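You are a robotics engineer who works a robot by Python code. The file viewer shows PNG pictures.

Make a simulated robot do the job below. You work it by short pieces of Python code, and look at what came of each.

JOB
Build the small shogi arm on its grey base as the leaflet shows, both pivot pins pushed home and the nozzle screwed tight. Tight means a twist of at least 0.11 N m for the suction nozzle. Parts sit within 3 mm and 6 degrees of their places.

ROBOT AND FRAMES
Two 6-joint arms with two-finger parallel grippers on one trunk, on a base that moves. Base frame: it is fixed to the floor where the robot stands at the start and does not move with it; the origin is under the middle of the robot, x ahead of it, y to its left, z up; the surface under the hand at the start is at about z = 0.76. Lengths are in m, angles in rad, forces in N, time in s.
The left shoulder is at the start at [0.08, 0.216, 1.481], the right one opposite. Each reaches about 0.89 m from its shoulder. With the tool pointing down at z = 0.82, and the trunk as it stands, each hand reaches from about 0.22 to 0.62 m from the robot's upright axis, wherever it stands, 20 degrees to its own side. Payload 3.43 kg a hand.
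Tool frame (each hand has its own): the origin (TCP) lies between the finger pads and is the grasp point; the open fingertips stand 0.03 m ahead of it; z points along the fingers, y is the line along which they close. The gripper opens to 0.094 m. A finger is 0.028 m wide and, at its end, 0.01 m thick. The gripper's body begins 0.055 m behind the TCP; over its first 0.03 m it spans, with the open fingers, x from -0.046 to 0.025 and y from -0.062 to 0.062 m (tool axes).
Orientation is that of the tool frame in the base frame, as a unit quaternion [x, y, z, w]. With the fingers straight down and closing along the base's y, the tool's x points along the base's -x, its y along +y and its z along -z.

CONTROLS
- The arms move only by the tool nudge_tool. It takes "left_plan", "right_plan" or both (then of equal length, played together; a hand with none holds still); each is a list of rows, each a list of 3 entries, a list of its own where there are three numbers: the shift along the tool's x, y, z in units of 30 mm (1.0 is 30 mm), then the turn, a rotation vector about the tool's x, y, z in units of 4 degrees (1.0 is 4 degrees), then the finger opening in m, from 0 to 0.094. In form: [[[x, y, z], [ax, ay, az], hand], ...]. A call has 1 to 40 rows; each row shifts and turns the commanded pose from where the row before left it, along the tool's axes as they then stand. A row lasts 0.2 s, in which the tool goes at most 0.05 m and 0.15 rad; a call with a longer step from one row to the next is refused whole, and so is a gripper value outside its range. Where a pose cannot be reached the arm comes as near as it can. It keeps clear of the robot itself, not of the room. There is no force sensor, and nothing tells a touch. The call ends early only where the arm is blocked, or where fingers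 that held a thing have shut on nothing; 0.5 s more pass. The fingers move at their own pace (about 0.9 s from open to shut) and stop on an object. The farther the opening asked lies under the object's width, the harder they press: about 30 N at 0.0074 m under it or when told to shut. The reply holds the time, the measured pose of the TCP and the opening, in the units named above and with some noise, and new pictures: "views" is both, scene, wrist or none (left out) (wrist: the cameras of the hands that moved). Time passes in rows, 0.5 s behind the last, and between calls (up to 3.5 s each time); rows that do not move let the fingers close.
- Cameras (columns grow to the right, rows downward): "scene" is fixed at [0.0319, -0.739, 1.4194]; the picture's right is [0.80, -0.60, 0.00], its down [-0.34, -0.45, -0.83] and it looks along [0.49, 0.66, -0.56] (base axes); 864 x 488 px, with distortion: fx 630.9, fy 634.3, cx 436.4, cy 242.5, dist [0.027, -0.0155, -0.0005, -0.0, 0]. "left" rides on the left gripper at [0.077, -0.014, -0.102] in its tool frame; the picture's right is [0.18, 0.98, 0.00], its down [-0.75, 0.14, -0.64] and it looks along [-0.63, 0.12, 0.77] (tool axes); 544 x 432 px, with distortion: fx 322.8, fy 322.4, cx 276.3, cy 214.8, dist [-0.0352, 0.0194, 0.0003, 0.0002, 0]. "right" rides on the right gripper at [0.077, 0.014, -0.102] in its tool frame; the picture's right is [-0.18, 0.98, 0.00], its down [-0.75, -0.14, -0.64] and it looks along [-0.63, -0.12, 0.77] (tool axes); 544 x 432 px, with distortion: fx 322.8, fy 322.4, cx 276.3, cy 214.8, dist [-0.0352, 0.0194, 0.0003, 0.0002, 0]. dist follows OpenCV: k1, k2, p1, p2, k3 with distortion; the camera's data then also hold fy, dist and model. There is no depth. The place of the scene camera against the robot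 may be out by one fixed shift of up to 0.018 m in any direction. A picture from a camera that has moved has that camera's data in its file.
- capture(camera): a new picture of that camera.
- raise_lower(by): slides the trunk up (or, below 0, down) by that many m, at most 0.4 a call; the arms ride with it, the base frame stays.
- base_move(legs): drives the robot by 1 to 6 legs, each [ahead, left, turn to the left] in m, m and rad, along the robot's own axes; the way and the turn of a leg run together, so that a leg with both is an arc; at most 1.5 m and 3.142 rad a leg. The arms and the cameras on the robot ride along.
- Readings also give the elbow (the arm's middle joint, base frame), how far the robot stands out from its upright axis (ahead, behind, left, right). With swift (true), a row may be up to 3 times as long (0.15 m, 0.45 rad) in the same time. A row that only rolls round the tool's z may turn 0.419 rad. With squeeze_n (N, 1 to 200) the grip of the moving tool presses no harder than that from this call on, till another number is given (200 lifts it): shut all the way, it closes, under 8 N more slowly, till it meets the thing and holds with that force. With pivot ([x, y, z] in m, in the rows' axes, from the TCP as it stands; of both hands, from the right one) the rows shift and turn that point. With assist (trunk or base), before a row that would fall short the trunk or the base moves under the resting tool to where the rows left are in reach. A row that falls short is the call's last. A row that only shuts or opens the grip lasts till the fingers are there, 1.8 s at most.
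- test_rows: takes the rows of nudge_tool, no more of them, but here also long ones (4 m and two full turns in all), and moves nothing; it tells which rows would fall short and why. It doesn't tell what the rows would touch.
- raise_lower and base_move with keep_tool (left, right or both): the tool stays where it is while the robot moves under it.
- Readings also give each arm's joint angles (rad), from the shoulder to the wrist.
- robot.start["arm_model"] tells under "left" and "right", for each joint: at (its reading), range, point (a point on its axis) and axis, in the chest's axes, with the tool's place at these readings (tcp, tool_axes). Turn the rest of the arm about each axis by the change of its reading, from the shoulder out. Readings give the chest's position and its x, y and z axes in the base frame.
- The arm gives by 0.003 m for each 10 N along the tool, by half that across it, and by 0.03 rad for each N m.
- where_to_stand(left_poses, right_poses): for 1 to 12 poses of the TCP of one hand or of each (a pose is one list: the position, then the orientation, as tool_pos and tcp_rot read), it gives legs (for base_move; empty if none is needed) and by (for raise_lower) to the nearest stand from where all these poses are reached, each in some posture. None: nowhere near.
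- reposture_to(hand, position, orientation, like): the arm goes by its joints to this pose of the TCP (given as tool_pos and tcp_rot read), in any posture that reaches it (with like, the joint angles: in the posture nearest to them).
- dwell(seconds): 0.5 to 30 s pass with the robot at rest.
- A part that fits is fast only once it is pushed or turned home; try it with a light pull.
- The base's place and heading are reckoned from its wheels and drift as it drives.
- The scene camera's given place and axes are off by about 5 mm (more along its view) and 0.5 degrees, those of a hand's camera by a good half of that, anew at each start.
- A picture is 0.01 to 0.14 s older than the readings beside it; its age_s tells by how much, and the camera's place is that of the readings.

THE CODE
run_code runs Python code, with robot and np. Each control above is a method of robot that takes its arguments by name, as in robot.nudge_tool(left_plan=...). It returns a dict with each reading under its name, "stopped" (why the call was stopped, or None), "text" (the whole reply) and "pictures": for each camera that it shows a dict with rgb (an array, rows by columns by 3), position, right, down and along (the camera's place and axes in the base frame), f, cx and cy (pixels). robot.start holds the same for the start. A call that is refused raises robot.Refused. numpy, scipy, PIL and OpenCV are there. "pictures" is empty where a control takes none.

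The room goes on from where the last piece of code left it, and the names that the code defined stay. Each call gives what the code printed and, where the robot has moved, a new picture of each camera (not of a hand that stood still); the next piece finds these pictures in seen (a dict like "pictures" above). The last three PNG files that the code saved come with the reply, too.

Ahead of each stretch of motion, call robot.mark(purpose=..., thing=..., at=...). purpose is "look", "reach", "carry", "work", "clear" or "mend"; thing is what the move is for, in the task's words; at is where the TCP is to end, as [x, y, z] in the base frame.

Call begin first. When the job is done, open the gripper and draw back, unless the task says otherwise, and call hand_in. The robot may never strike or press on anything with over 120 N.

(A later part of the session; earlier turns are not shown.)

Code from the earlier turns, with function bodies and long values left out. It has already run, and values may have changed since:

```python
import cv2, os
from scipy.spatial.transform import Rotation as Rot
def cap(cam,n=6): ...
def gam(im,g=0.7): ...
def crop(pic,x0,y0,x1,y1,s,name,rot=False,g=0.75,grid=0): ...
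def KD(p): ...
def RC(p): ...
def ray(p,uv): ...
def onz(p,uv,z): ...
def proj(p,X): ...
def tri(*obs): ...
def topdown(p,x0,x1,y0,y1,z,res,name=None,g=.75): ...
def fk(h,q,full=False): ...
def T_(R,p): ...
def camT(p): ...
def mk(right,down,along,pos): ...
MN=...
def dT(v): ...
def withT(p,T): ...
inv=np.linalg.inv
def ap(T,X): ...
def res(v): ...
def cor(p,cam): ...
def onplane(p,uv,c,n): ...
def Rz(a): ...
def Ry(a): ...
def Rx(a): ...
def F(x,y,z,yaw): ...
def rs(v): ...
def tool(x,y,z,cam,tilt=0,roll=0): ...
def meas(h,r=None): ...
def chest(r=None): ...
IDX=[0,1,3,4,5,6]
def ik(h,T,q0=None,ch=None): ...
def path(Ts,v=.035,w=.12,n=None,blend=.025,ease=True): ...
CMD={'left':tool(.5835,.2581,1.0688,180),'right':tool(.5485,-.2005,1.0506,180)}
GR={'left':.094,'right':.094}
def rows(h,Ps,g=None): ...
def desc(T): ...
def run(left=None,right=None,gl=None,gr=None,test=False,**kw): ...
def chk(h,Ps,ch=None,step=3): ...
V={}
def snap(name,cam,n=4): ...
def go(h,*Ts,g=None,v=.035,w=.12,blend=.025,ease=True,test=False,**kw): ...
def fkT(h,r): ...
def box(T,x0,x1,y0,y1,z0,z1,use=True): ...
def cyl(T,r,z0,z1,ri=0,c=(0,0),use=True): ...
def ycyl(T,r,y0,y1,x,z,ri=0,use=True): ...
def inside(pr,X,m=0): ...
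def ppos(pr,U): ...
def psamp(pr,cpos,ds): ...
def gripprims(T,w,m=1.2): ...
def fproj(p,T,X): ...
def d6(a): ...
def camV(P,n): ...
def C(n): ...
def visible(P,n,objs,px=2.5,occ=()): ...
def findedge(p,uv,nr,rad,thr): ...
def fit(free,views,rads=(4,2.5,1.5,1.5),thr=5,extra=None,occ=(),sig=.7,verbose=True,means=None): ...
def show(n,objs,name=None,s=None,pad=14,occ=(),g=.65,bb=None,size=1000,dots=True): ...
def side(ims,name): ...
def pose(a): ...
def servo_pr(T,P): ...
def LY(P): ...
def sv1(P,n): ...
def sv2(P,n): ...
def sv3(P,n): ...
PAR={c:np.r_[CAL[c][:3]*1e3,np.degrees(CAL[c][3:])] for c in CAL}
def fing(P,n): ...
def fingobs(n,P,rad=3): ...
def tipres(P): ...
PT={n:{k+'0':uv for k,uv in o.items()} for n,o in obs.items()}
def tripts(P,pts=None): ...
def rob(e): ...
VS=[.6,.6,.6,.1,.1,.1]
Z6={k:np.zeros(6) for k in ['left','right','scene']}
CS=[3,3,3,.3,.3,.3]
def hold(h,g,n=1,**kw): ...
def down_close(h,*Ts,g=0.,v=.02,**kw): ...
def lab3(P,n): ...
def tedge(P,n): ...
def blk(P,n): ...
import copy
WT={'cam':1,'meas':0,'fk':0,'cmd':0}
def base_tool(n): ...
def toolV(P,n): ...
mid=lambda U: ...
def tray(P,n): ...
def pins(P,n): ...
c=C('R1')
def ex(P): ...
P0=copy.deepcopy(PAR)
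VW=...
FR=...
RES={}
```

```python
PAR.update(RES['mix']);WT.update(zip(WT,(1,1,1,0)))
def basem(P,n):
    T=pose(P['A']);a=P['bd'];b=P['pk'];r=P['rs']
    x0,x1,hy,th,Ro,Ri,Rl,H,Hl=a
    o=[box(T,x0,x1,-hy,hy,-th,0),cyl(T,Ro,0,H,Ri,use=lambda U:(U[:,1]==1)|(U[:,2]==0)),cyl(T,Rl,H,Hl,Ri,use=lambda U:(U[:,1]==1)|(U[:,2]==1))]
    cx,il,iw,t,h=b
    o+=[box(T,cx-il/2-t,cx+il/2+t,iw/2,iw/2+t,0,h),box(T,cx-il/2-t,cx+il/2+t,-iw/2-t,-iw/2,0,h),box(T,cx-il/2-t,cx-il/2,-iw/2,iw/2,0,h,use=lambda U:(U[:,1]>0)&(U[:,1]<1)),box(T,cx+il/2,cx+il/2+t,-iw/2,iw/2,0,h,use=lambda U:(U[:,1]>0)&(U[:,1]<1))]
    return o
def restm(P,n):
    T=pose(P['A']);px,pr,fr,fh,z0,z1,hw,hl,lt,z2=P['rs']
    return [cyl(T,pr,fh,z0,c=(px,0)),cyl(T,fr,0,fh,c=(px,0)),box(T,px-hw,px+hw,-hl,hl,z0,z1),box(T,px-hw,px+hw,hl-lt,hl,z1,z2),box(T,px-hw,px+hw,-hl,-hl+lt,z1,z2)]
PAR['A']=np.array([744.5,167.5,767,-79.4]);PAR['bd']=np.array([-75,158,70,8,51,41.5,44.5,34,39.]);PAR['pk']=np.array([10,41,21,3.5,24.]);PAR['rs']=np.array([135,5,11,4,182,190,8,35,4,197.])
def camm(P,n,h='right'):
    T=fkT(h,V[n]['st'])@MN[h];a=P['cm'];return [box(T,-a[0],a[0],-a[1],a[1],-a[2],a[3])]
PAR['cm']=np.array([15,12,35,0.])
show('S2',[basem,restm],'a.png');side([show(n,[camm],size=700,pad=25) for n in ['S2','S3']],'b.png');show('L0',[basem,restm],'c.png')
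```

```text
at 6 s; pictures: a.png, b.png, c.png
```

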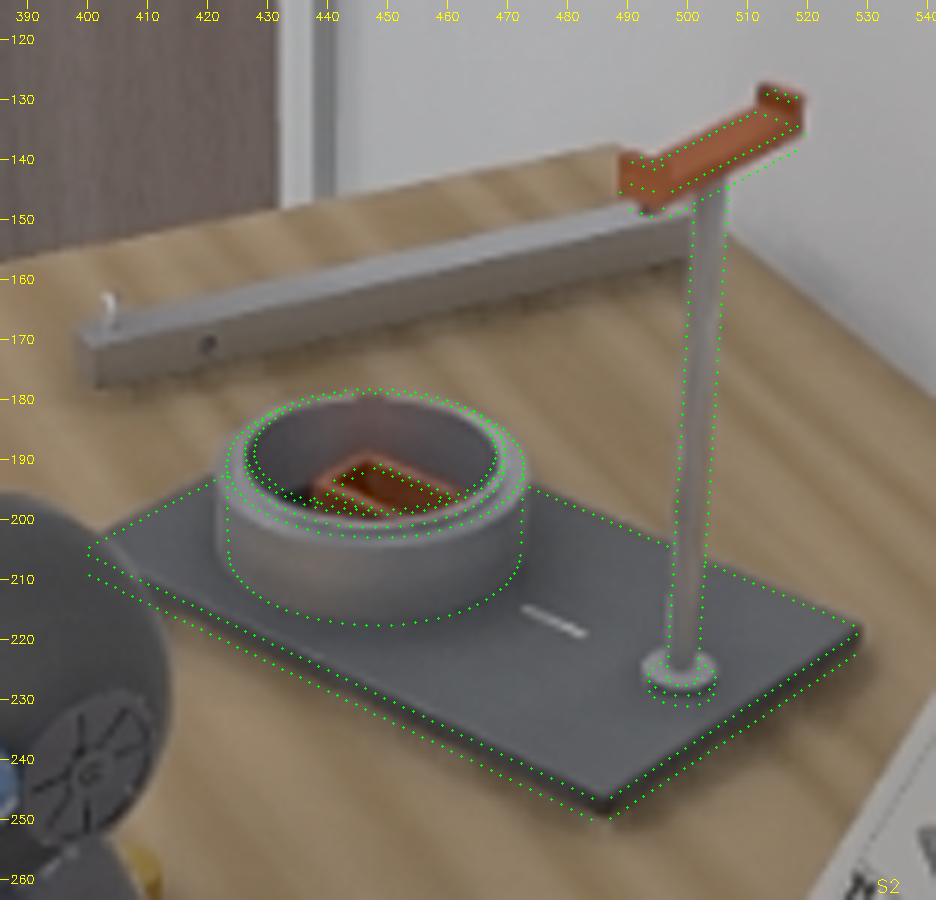

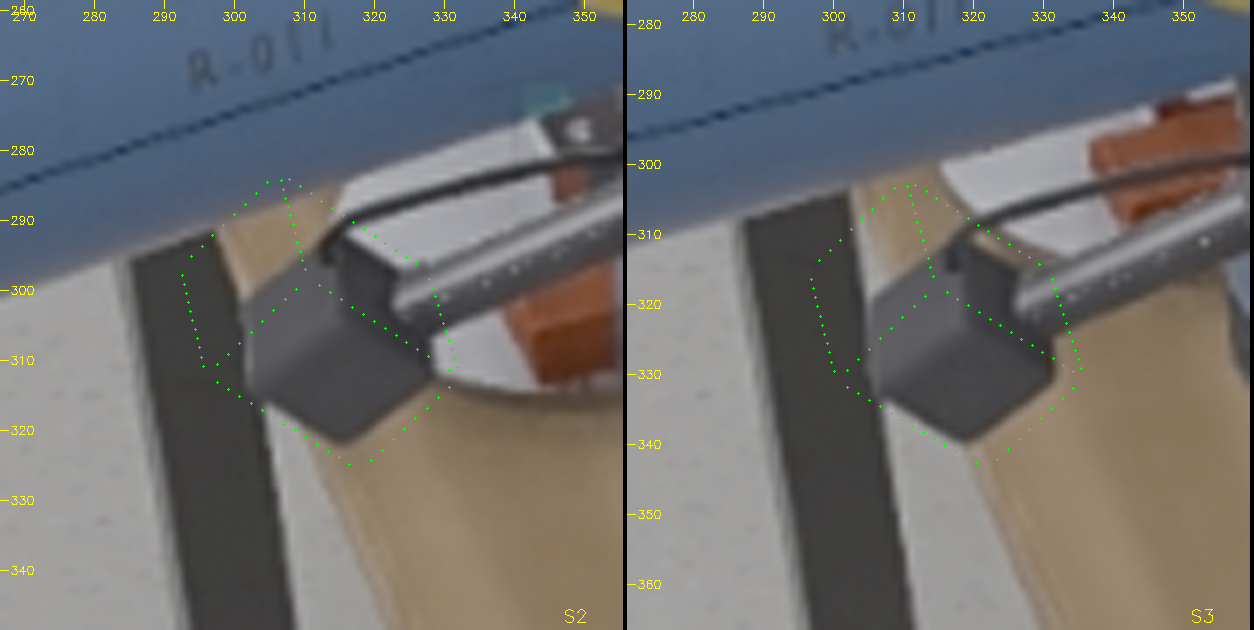

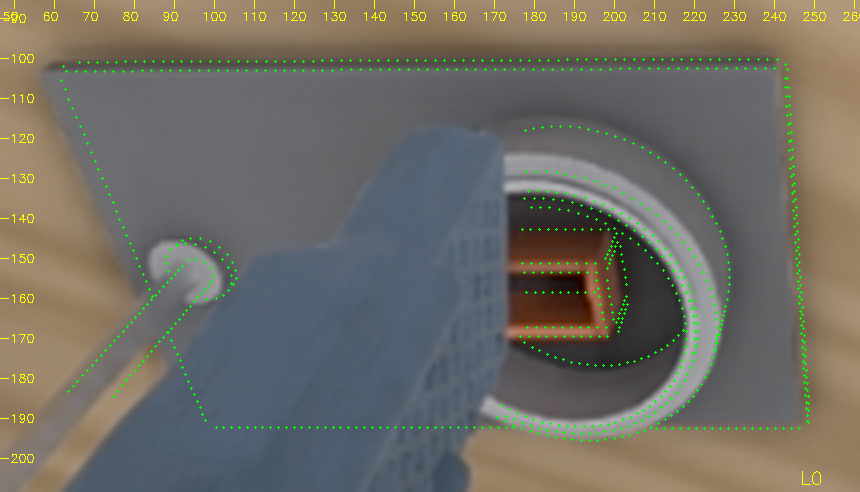

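```python
robot.mark(purpose='carry',thing='upright servo',at=[.746,.158,.824])
Ts=[tool(.356,-.206,.87,175),tool(.51,-.055,.985,245)]
go('right',*Ts,test=True)
go('right',*Ts,blend=.04)
snap('R4','right');snap('S4','scene')
```

```text
0 [ 0.355 -0.207  0.827] [-0.03 -0.19  1.61  0.   -1.42  0.15] e 0.0000 elbow [ 0.05 -0.22  1.12]
3 [ 0.377 -0.185  0.886] [-0.1  -0.16  1.76  0.   -1.6   0.02] e 0.0000 elbow [ 0.06 -0.22  1.12]
6 [ 0.421 -0.142  0.919] [-0.21 -0.02  1.73  0.   -1.71 -0.22] e 0.0000 elbow [ 0.11 -0.21  1.12]
9 [ 0.466 -0.098  0.952] [-0.3   0.13  1.65  0.   -1.78 -0.49] e 0.0000 elbow [ 0.16 -0.19  1.13]
12 [ 0.505 -0.06   0.981] [-0.35  0.28  1.54  0.   -1.82 -0.74] e 0.0000 elbow [ 0.21 -0.17  1.14]
13 [ 0.51  -0.055  0.985] [-0.36  0.3   1.53  0.   -1.83 -0.78] e 0.0000 elbow [ 0.21 -0.17  1.15]
every row is in reach
right rows 14 [ 0.38   -0.1835  0.8884] az -174.50 zdir [-0.0022  0.0039 -1.    ] err mm [-130.  -128.5  -96.6] rot [  0.14   0.23 -59.5 ] w 0.0 q [-0.106, -0.15, 0.0, 1.765, 0.003, -1.616, 0.01]
t 7.1 chest [0.0007, -0.0003, 1.4806] stopped stopped in row 5 (right hand): the held thing left the tool; the commanded pose is now the measured one
t: 7.1
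left_tool_pos: [0.5846, 0.2585, 1.0679]
left_tcp_rot: [0.0, 1.0, 0.0, 0.0]
left_width: 0.0939
left_joint angles: [0.084, 0.482, 0.0, 1.513, 0.0, -1.995, -0.084]
left_elbow: [0.2831, 0.2327, 1.1785]
right_tool_pos: [0.38, -0.1835, 0.8884]
right_tcp_rot: [-0.048, 0.999, 0.002, -0.001]
right_width: 0.0
right_joint angles: [-0.106, -0.15, 0.0, 1.765, 0.003, -1.616, 0.01]
right_elbow: [0.0638, -0.216, 1.1156]
right joints allow a turn about the tool's z of: [2.967, -2.967]
trunk travel left (down, up): [-0.812, 0.028]
robot x, y, heading: [0.0006, -0.0031, 0.0]
stands out: [0.63, 0.332, 0.32, 0.304]
chest position: [0.0007, -0.0003, 1.4806]
chest axes: [[1.0, 0.0, -0.0005], [0.0, 1.0, -0.0001], [0.0005, 0.0001, 1.0]]
stopped in row 5 (right hand): the held thing left the tool; the commanded pose is now the measured one
at 7 s; pictures: scene, right
```

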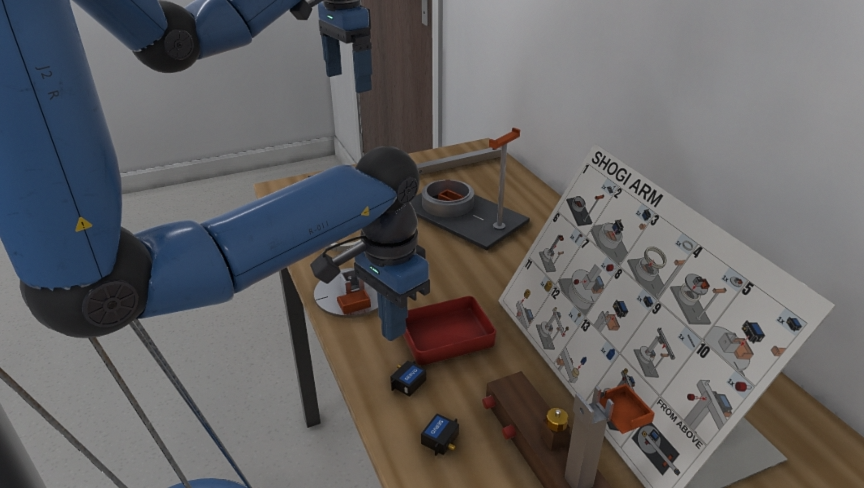

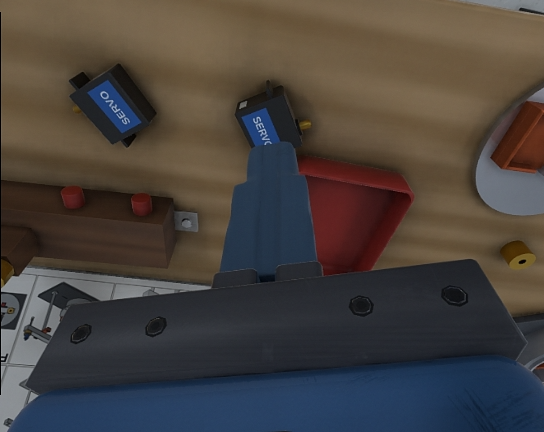

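```python
CMD['right']=base_tool('R4').copy();print(desc(CMD['right']))
crop(V['R3'],200,100,350,290,7,'a.png',grid=10,g=.5)
crop(V['R4'],200,70,350,290,6,'b.png',grid=10,g=.5)
side([show(n,[sv1],bb=(360,330,440,420),s=10,dots=(n=='S3'),g=.5) for n in ['S3','S4']],'c.png')
```

```text
[ 0.379  -0.1839  0.8881] az -174.48 zdir [-0.0028  0.003  -1.    ]
at 7 s; pictures: a.png, b.png, c.png
```

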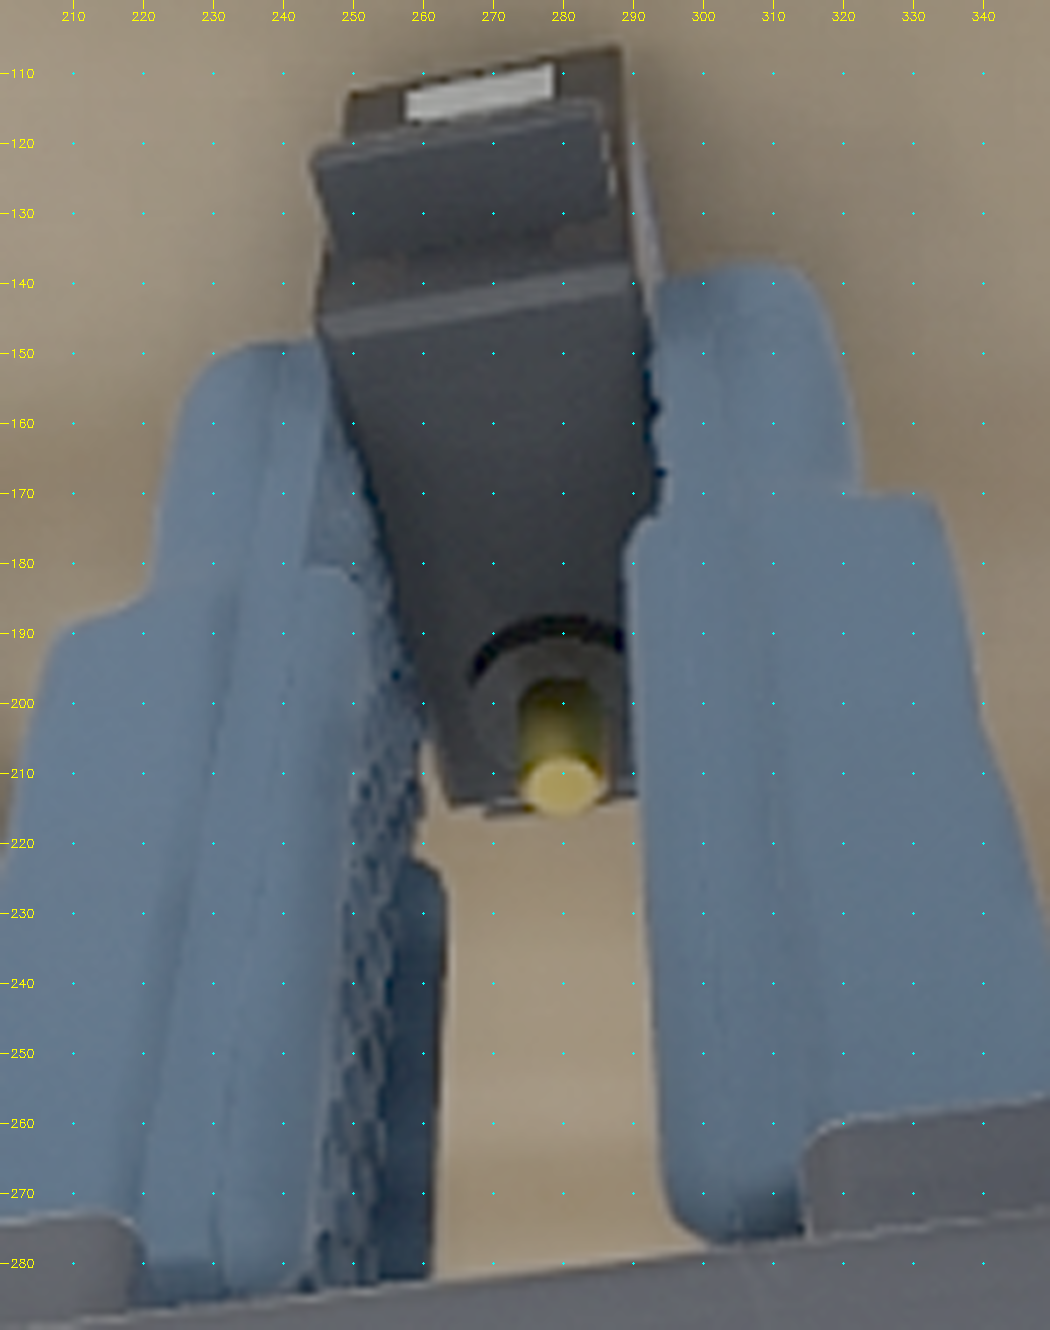

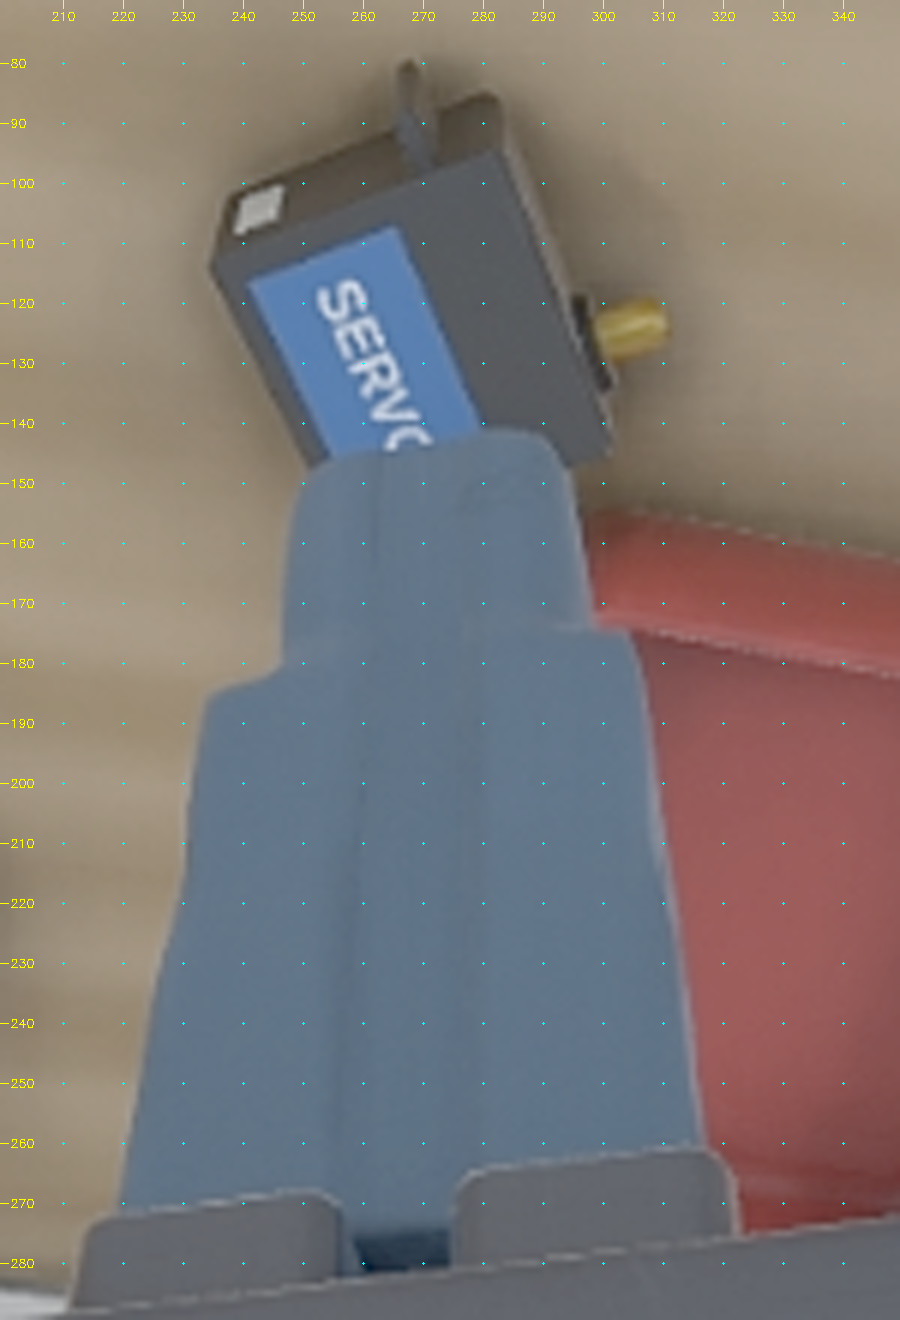

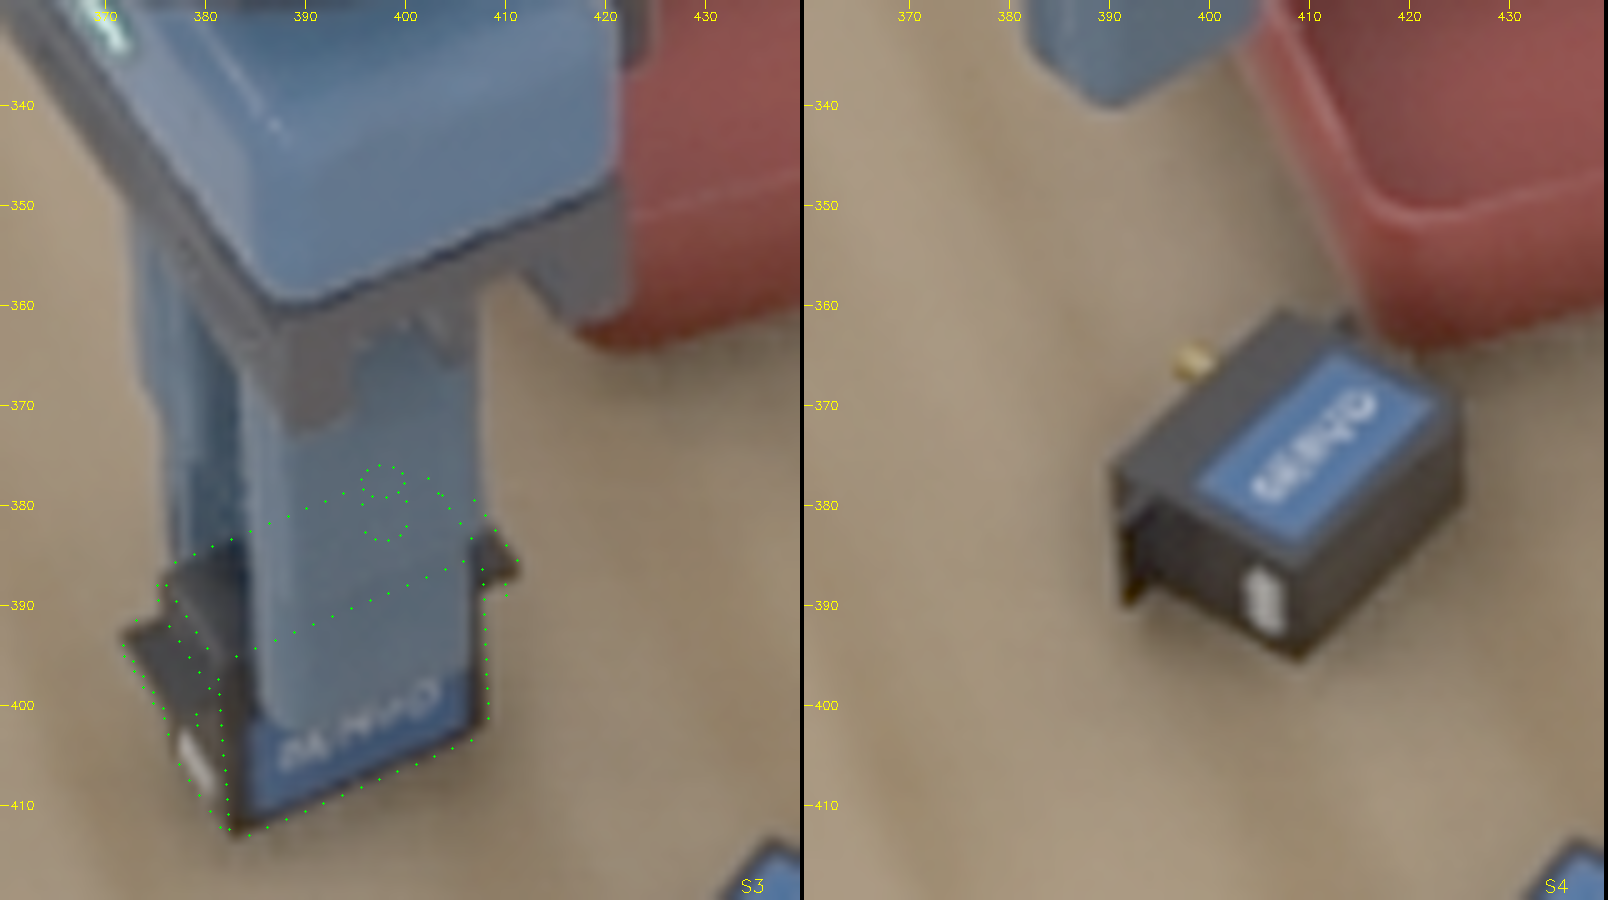

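```python
def fingerplane(n,sgn,x=13.75,res=.1):
    p=V[n];h=p['cam'];T=MN[h]@d6(PAR[h]);w=p['st'][h+'_width']*500
    zs=np.arange(-45,36,res);ys=np.arange(-5,22,res);Z,Y=np.meshgrid(zs,ys,indexing='ij')
    uv=fproj(p,T,np.stack([np.full(Z.shape,x),sgn*(w+Y),Z],-1)*1e-3).astype(np.float32)
    im=cv2.remap(p['rgb'],uv[...,0],uv[...,1],cv2.INTER_CUBIC).astype(float)
    im=np.ascontiguousarray(np.clip((im-20)*2.6,0,255).astype(np.uint8))
    for z in range(-40,36,5):
        for y in (0,5,10,15): cv2.circle(im,(int((y+5)/res),int((z+45)/res)),2 if z%10==0 else 1,(255,255,0),-1)
    cv2.putText(im,n,(5,20),0,.6,(255,255,0),1);return im
side([fingerplane(n,-1) for n in ['R0','R1','R2','R3','R4']],'a.png');side([fingerplane(n,1) for n in ['R0','R1','R2','R3','R4']],'b.png')
def fingS(n):
    return lambda P,m:[dict(pr,use=True) for pr in gripprims(toolV(P,n),V[n]['st'][V[n]['cam']+'_width'],0)]
show('S3',[fingS('R3'),sv1],'c.png',bb=(350,300,440,420),s=10)
```

```text
at 7 s; pictures: a.png, b.png, c.png
```

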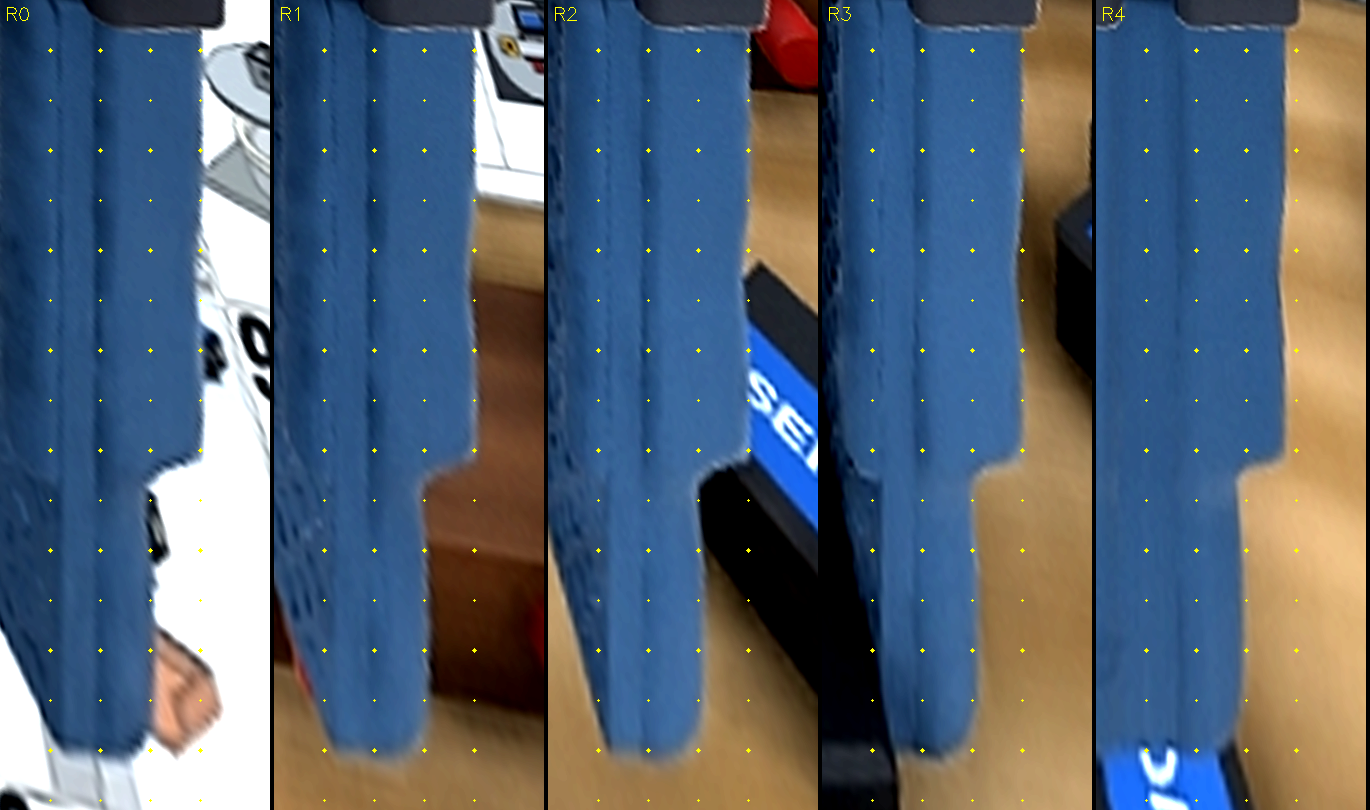

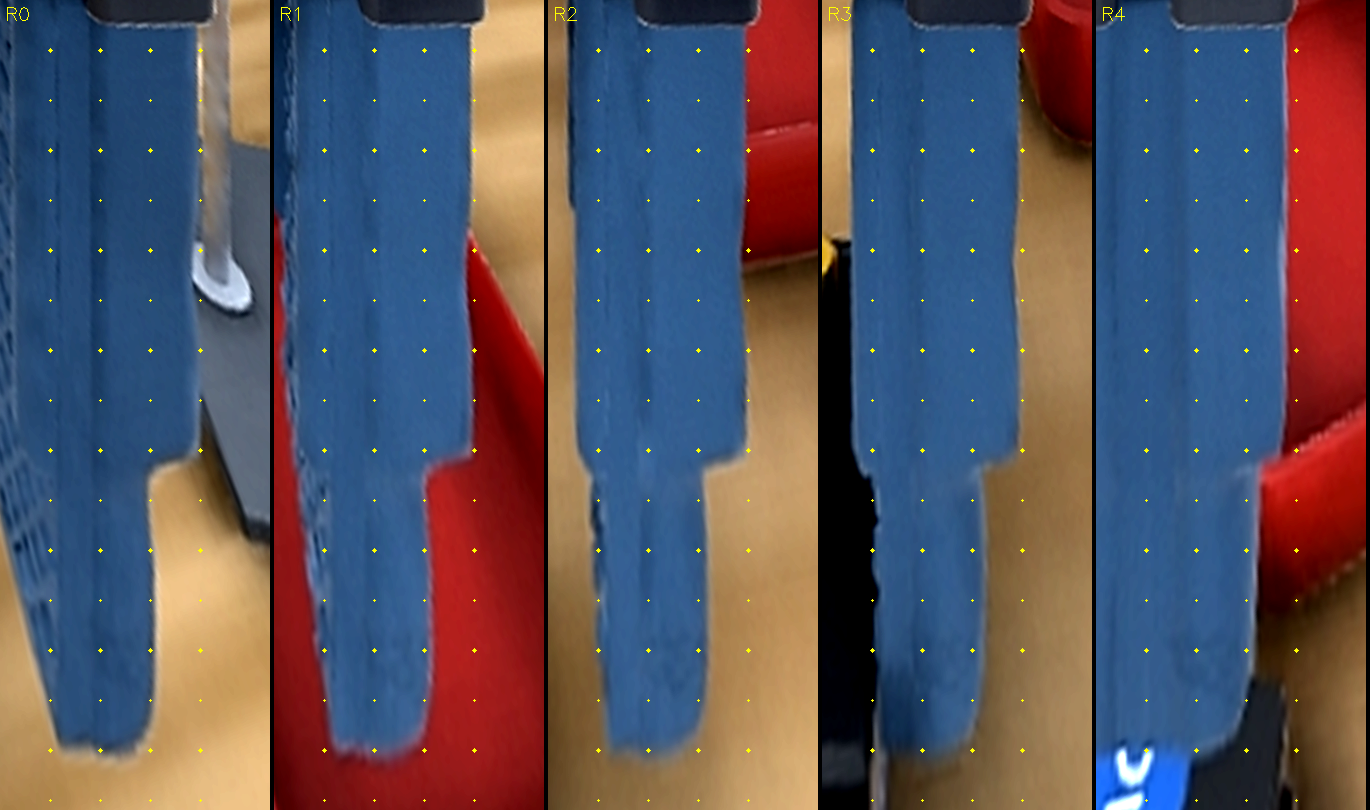

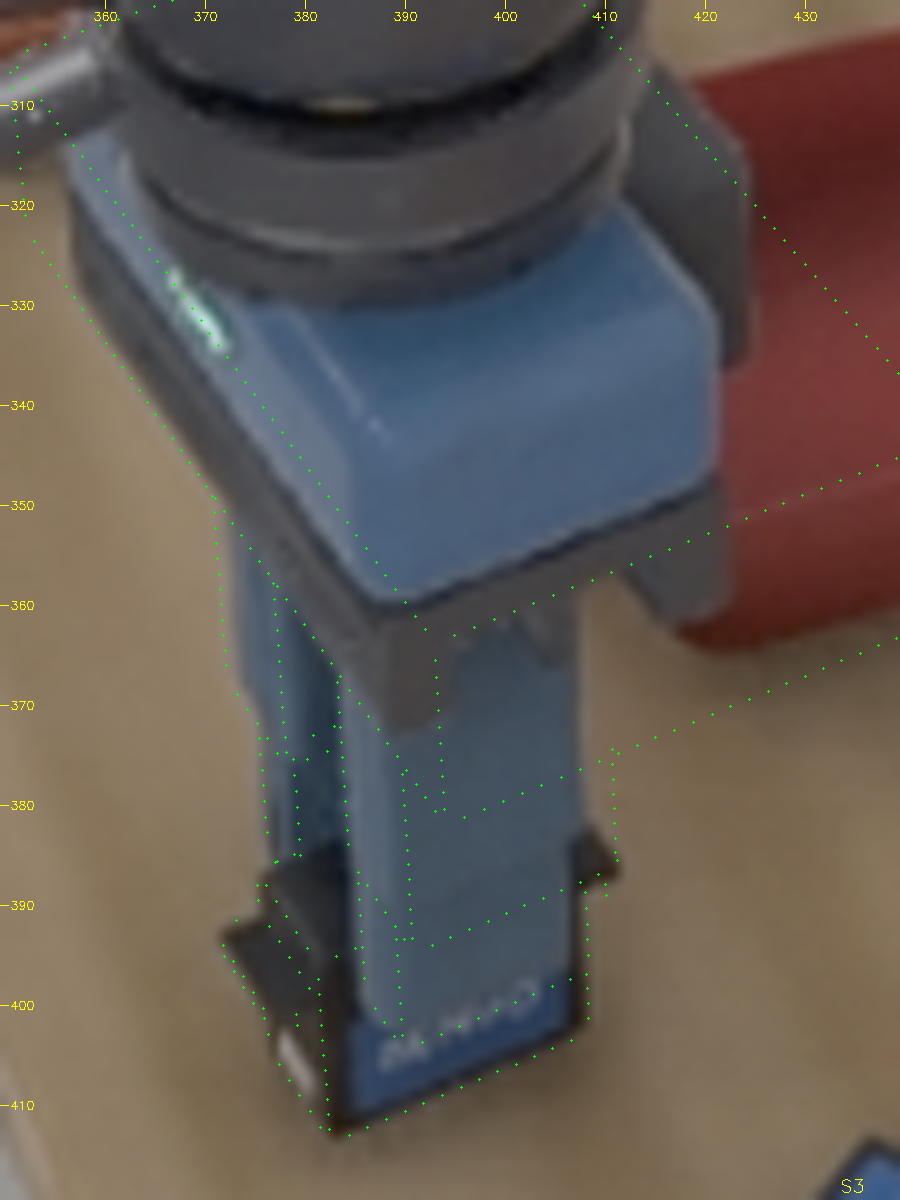

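```python
def sv1l(P,n): return servo_pr(pose(P['sv1l'])@LY(P),P)
def labf(k):
    def f(P,n):
        a=P['lab'];return [box(pose(P[k]),a[0],a[1],a[2],a[3],20,20.01,use=lambda U:U[:,2]==1)]
    return f
ZT=PAR['sv1'][2]
print(PAR['svd'],PAR['lab'],PAR['tray'],PAR['trd'],PAR['blk'],PAR['blkd'],PAR['pind'],PAR['sv3'])
q=onz(C('R4'),[(234.5,113.5),(283,94),(302,145)],.779);print(q)
c=(q[0]+q[2])/2;d=q[1]-q[2];PAR['sv1l']=np.array([c[0]*1e3,c[1]*1e3,ZT,np.degrees(np.arctan2(d[1],d[0]))])
fit({'sv1l':[5,5,0,5]},{'R4':[sv1l,labf('sv1l')],'S4':[sv1l,labf('sv1l')]})
show('R4',[sv1l,labf('sv1l'),tray,sv3,lab3,pins,blk],'a.png',size=1600)
# clearance model
def sdf(pr,X):
    Y=(X-pr['T'][:3,3])@pr['T'][:3,:3]
    if pr['k']=='b': d=np.maximum(pr['lo']-Y,Y-pr['hi'])
    else:
        r=np.hypot(Y[:,0],Y[:,1]);d=np.c_[np.maximum(r-pr['r'],pr['ri']-r) if pr['ri'] else r-pr['r'],np.maximum(pr['z0']-Y[:,2],Y[:,2]-pr['z1'])]
    return np.linalg.norm(np.maximum(d,0),axis=1)+np.minimum(d.max(1),0)
def cloud(pr,ds=.004):
    if pr['k']=='b':
        g=[np.linspace(0,1,max(2,int(l/ds)+1)) for l in pr['hi']-pr['lo']];U=np.stack(np.meshgrid(*g),-1).reshape(-1,3);return ppos(pr,U[((U==0)|(U==1)).any(1)])
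    U=np.stack(np.meshgrid(np.linspace(0,6.283,max(8,int(6.3*pr['r']/ds))),np.linspace(0,1,max(2,int((pr['r']-pr['ri'])/ds))),np.linspace(0,1,max(2,int((pr['z1']-pr['z0'])/ds)))),-1).reshape(-1,3);return ppos(pr,U[(U[:,1]==1)|(U[:,2]==0)|(U[:,2]==1)])
I4=np.eye(4)
def handcloud(h,w):
    w*=500;f=[]
    for s in (1,-1):
        for hx,th,z0,z1 in [(14,10.5,0,30),(15,15,-43,2),(15,16,-55,-42)]:
            a,b=sorted([s*w,s*(w+th)]);f.append(cloud(box(I4,-hx,hx,a,b,z0,z1),.003))
    return {'fing':np.vstack(f),'body':np.vstack([cloud(box(I4,-25,25,-60,60,-105,-55)),cloud(box(I4,-46,-25,-35,35,-115,-65)),cloud(cyl(I4,42,-250,-105),.006)]),'cam':np.vstack([cloud(box(MN[h],-13,13,-12,12,-26,2)),cloud(box(I4,30,80,MN[h][1,3]*1e3-10,MN[h][1,3]*1e3+10,-135,-105))])}
def leaf(P,n):
    o=np.array([.6206,-.1301,.7629]);u=np.array([.662,-.5745,1.0222])-[.7649,-.1683,1.0218];v=np.array([.7649,-.1683,1.0218])-o;lu,lv=np.linalg.norm(u),np.linalg.norm(v);u/=lu;v-=u*(u@v);v/=np.linalg.norm(v)
    return [box(T_(np.c_[u,v,np.cross(u,v)],o),0,lu*1e3,0,lv*1e3,-3,0)]
def table(P,n): return [box(F(.296,-.2,ZT*1e-3,-13),0,600,-600,735,-40,0)]
OBS={'table':table,'leaf':leaf,'tray':tray,'blk':blk,'pins':pins,'sv3':sv3,'sv2':sv2,'base':basem,'rest':restm,
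 'col':lambda P,n:[box(pose(P['blk']),12,44,-190,-160,30,200),box(pose(P['blk']),40,90,-212,-158,170,200)],'tube':lambda P,n:[box(pose(P['blk']),14,42,-135,-105,30,90)],
 'tt':lambda P,n:[cyl(F(.437,.04,.759,0),66,0,8),cyl(F(.437,.04,.759,0),22,0,40),cyl(F(.42,.005,.759,0),32,0,30)],'ring':lambda P,n:[cyl(F(.52,.204,.759,0),54,0,12,44)],'cw':lambda P,n:[cyl(F(.557,.049,.759,0),12,0,18)]}
def clear(h,Ps,w=None,held=None,skip=(),lim=.03,ch=None,arm=True,more=None,q0=None):
    w=GR[h] if w is None else w;hc=handcloud(h,w);ch=chest() if ch is None else ch
    if held is not None: hc['held']=np.vstack([cloud(p,.002) for p in held])
    ob={k:f(PAR,None) for k,f in dict(OBS,**(more or {})).items() if k not in skip};best={};q=q0;emax=0;qs=[]
    for i,T in enumerate(Ps):
        cl={k:(ap(T,X),0) for k,X in hc.items()}
        if arm:
            q,e=ik(h,T,q,ch);emax=max(emax,e);qs.append(q[IDX]);pts=ap(ch,np.array(fk(h,q,True)[2]));t=np.linspace(0,1,30)[:,None]
            cl['arm']=(np.vstack([pts[1]+t*(pts[3]-pts[1]),pts[3]+t*(pts[4]-pts[3]),pts[4]+t*(pts[5]-pts[4])]),.052)
        for k,(X,r) in cl.items():
            for o,prs in ob.items():
                d=min(sdf(p,X).min() for p in prs)-r
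                if d<best.get((k,o),(lim,))[0]: best[(k,o)]=(d,i)
    print('clear:',{'%s-%s'%k:(round(v[0]*1e3,1),v[1]) for k,v in sorted(best.items(),key=lambda a:a[1][0])})
    if arm: qs=np.array(qs);print('  ik err %.4f'%emax,'qmin',qs.min(0).round(2),'qmax',qs.max(0).round(2),'last',qs[-1].round(2));return q
def tr(x=0,y=0,z=0): return T_(np.eye(3),np.array([x,y,z])*1e-3)
# grip on the ear tips with a tilted hand: servo-lying frame has the shaft toward -y
Tl=pose(PAR['sv1l']);hh=PAR['svd'][2]/2
for tilt in (-45,-50,-55):
    G=tool(0,0,0,90,tilt);cl=ap(G,[-.014,0,.03]);G[:3,3]=np.array([0,(hh-27.5)*1e-3,.002])-cl
    Tg=Tl@G;print(tilt,desc(Tg));clear('right',[Tg@tr(z=-40),Tg@tr(z=-20),Tg],w=.064)
    rel=inv(Tg)@Tl@LY(PAR);Tp=F(.37,-.115,ZT*1e-3,PAR['sv1l'][3]+180-15)@inv(rel);print(desc(Tp));clear('right',[Tp],w=.064)
```

```text
[39.9181 19.4994 34.8495 53.7605 19.2502 25.0134 27.0893 10.1313 10.0832] [-15.8787  16.1651  -4.4895  13.6217] [ 425.4097 -177.5312  757.7349  -16.8184] [125.1363 104.135   28.9437] [ 461.3283 -281.6589  759.1491  -12.8681] [ 54.8319 209.5161  35.7634] [21.0059 75.2446 21.4857  7.236  13.1857  0.9414] [ 371.5227 -294.394   759.1754   21.3497]
[[ 0.3811 -0.2117  0.779 ]
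 [ 0.3709 -0.1781  0.779 ]
 [ 0.4088 -0.167   0.779 ]]
{'R4': (181, 0.24), 'S4': (86, 0.3)}
  sv1l [ 395.   -189.26  759.16 -164.14] +- [0.08 0.06 0.21]
-45 [ 0.3892 -0.1687  0.7923] az -74.14 zdir [ 0.1932 -0.6802 -0.7071]
clear: {'fing-tray': (np.float64(-7.1), 2), 'fing-table': (np.float64(2.0), 2)}
  ik err 0.0000 qmin [-0.69  0.06  0.98 -0.74 -1.56 -1.01] qmax [-0.61  0.08  1.12 -0.71 -1.43 -0.99] last [-0.61  0.08  0.98 -0.74 -1.43 -0.99]
[ 0.3703 -0.1384  0.798 ] az -89.14 zdir [-0.0106  0.707  -0.7071]
clear: {'fing-table': (np.float64(7.7), 0), 'fing-tray': (np.float64(15.6), 0), 'cam-sv3': (np.float64(24.2), 0)}
  ik err 0.0000 qmin [ 0.23 -0.01  1.12  0.77 -1.41 -2.06] qmax [ 0.23 -0.01  1.12  0.77 -1.41 -2.06] last [ 0.23 -0.01  1.12  0.77 -1.41 -2.06]
-50 [ 0.3884 -0.1661  0.7912] az -74.14 zdir [ 0.2093 -0.7369 -0.6428]
clear: {'fing-tray': (np.float64(-6.8), 2), 'fing-table': (np.float64(2.0), 2), 'body-tray': (np.float64(28.5), 2)}
  ik err 0.0000 qmin [-0.73  0.12  0.86 -0.8  -1.58 -0.93] qmax [-0.65  0.14  0.99 -0.76 -1.45 -0.91] last [-0.65  0.14  0.86 -0.8  -1.45 -0.91]
[ 0.3703 -0.1373  0.8006] az -89.14 zdir [-0.0096  0.6427 -0.766 ]
clear: {'fing-table': (np.float64(9.5), 0), 'fing-tray': (np.float64(16.7), 0)}
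  ik err 0.0000 qmin [ 0.18 -0.05  1.21  0.7  -1.38 -1.98] qmax [ 0.18 -0.05  1.21  0.7  -1.38 -1.98] last [ 0.18 -0.05  1.21  0.7  -1.38 -1.98]
-55 [ 0.3877 -0.1637  0.7898] az -74.14 zdir [ 0.2238 -0.788  -0.5736]
clear: {'fing-tray': (np.float64(-7.1), 2), 'fing-table': (np.float64(2.0), 2), 'body-tray': (np.float64(25.9), 2)}
  ik err 0.0000 qmin [-0.77  0.19  0.68 -0.86 -1.59 -0.84] qmax [-0.69  0.21  0.82 -0.81 -1.47 -0.81] last [-0.69  0.21  0.68 -0.86 -1.47 -0.81]
[ 0.3703 -0.1359  0.8032] az -89.14 zdir [-0.0086  0.5735 -0.8192]
clear: {'fing-table': (np.float64(11.4), 0), 'fing-tray': (np.float64(17.8), 0)}
  ik err 0.0000 qmin [ 0.13 -0.08  1.29  0.62 -1.36 -1.89] qmax [ 0.13 -0.08  1.29  0.62 -1.36 -1.89] last [ 0.13 -0.08  1.29  0.62 -1.36 -1.89]
at 7 s; pictures: a.png
```

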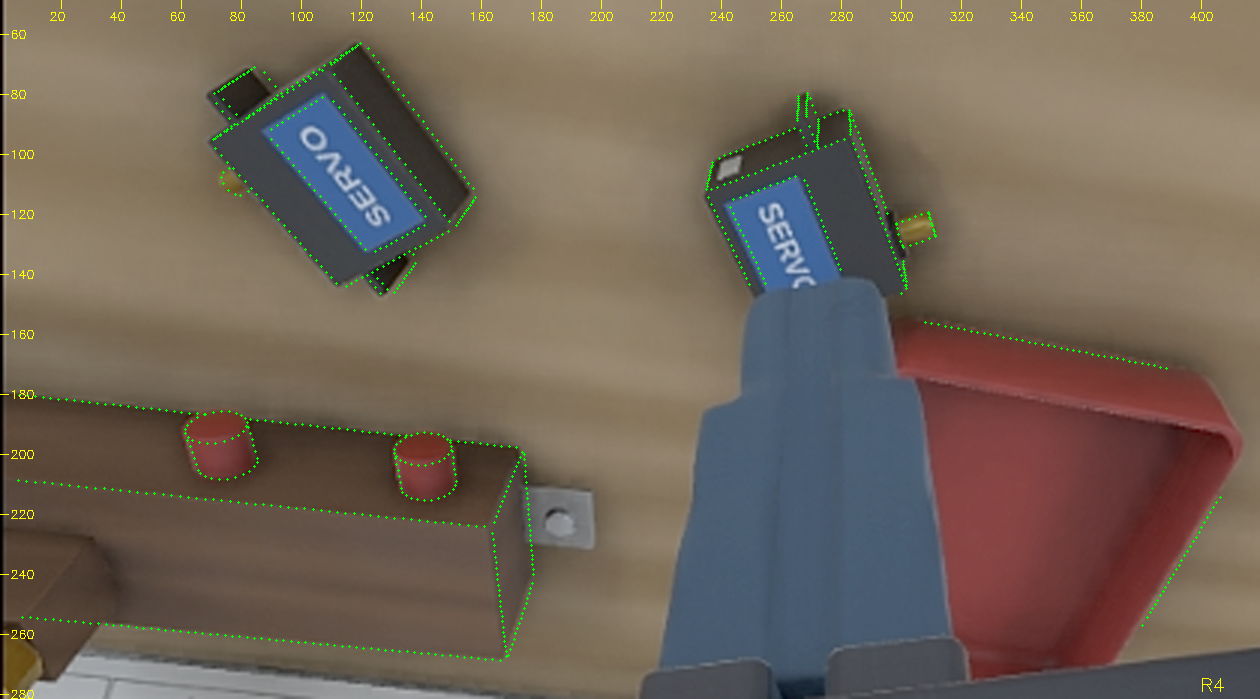

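```python
def tiltgrip(Tl,u,v,tilt=-45,dx=0):
    G=tool(0,0,0,90,tilt);cl=ap(G,[-.014,0,.03]);G[:3,3]=np.array([dx,hh-u,v])*1e-3-cl;return Tl@G
def trayr(P,n):
    a=P['trd'];T=pose(P['tray']);r=11
    return [box(T,0,a[0],r,a[1]-r,0,31),box(T,r,a[0]-r,0,a[1],0,31)]+[cyl(T,r,0,31,c=c) for c in [(r,r),(r,a[1]-r),(a[0]-r,r),(a[0]-r,a[1]-r)]]
OBS['tray']=trayr
Tl=pose(PAR['sv1l']);G1=tiltgrip(Tl,8,6,dx=.5)
pre=tr(z=27)@G1
Ps=path([CMD['right'],pre],w=.13)
clear('right',Ps+path([pre,G1],v=.005),w=.046,more={'sv1':sv1l});run(right=Ps,gr=.046,test=True)
show('R4',[trayr],'a.png')
```

```text
clear: {'fing-tray': (np.float64(-0.5), 23), 'fing-sv1': (np.float64(2.5), 22), 'fing-table': (np.float64(6.0), 24), 'body-tray': (np.float64(29.6), 24)}
  ik err 0.0000 qmin [-0.55 -0.14  1.03 -0.76 -1.68 -1.12] qmax [-0.11  0.06  1.75 -0.01 -1.41 -0.02] last [-0.55  0.06  1.03 -0.76 -1.41 -1.04]
every row is in reach
at 7 s; pictures: scene, a.png
```

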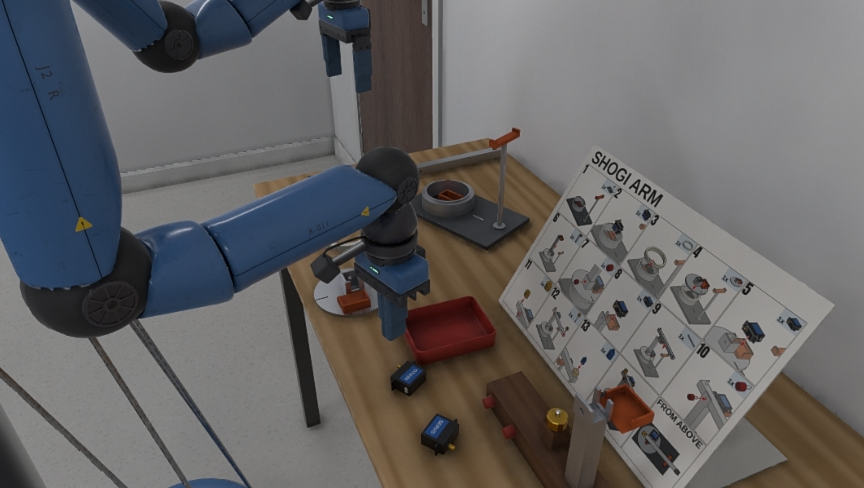

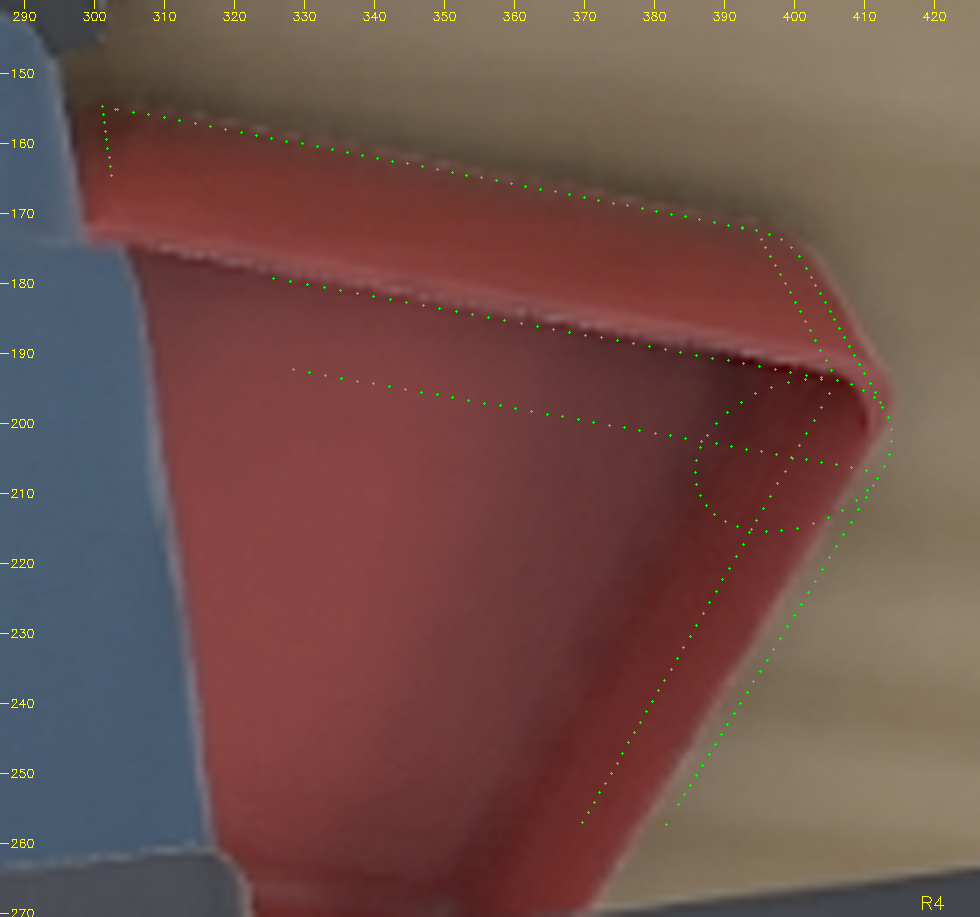

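```python
def trayr(P,n):
    a=P['trd'];T=pose(P['tray']);r=11;h=29.3
    return [box(T,0,a[0],r,a[1]-r,0,h),box(T,r,a[0]-r,0,a[1],0,h)]+[cyl(T,r,0,h,c=c) for c in [(r,r),(r,a[1]-r),(a[0]-r,r),(a[0]-r,a[1]-r)]]
OBS['tray']=trayr
G1=tiltgrip(Tl,9,8,dx=.5);pre=tr(z=25)@G1
clear('right',[G1],w=.046,more={'sv1':sv1l})
robot.mark(purpose='mend',thing='fallen servo',at=G1[:3,3].tolist())
go('right',pre,g=.046,w=.13)
snap('R5','right');snap('S5','scene');print(desc(base_tool('R5')),desc(CMD['right']))
show('R5',[sv1l,labf('sv1l'),trayr],'a.png',size=1400)
```

```text
clear: {'fing-tray': (np.float64(0.7), 0), 'fing-sv1': (np.float64(2.5), 0), 'fing-table': (np.float64(8.0), 0)}
  ik err 0.0000 qmin [-0.55  0.05  1.05 -0.76 -1.42 -1.05] qmax [-0.55  0.05  1.05 -0.76 -1.42 -1.05] last [-0.55  0.05  1.05 -0.76 -1.42 -1.05]
right rows 17 [ 0.3946 -0.1845  0.8249] az -74.16 zdir [ 0.1904 -0.681  -0.7071] err mm [0.9 2.1 1.6] rot [-0.06  0.22 -0.01] w 0.0459 q [-0.552, 0.01, 0.0, 1.189, -0.75, -1.496, -1.122]
t 11.0 chest [0.0003, -0.0003, 1.4806] stopped None
[ 0.3939 -0.186   0.8248] az -74.09 zdir [ 0.1912 -0.681  -0.7069] [ 0.3937 -0.1866  0.8233] az -74.14 zdir [ 0.1932 -0.6802 -0.7071]
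at 11 s; pictures: scene, right, a.png
```

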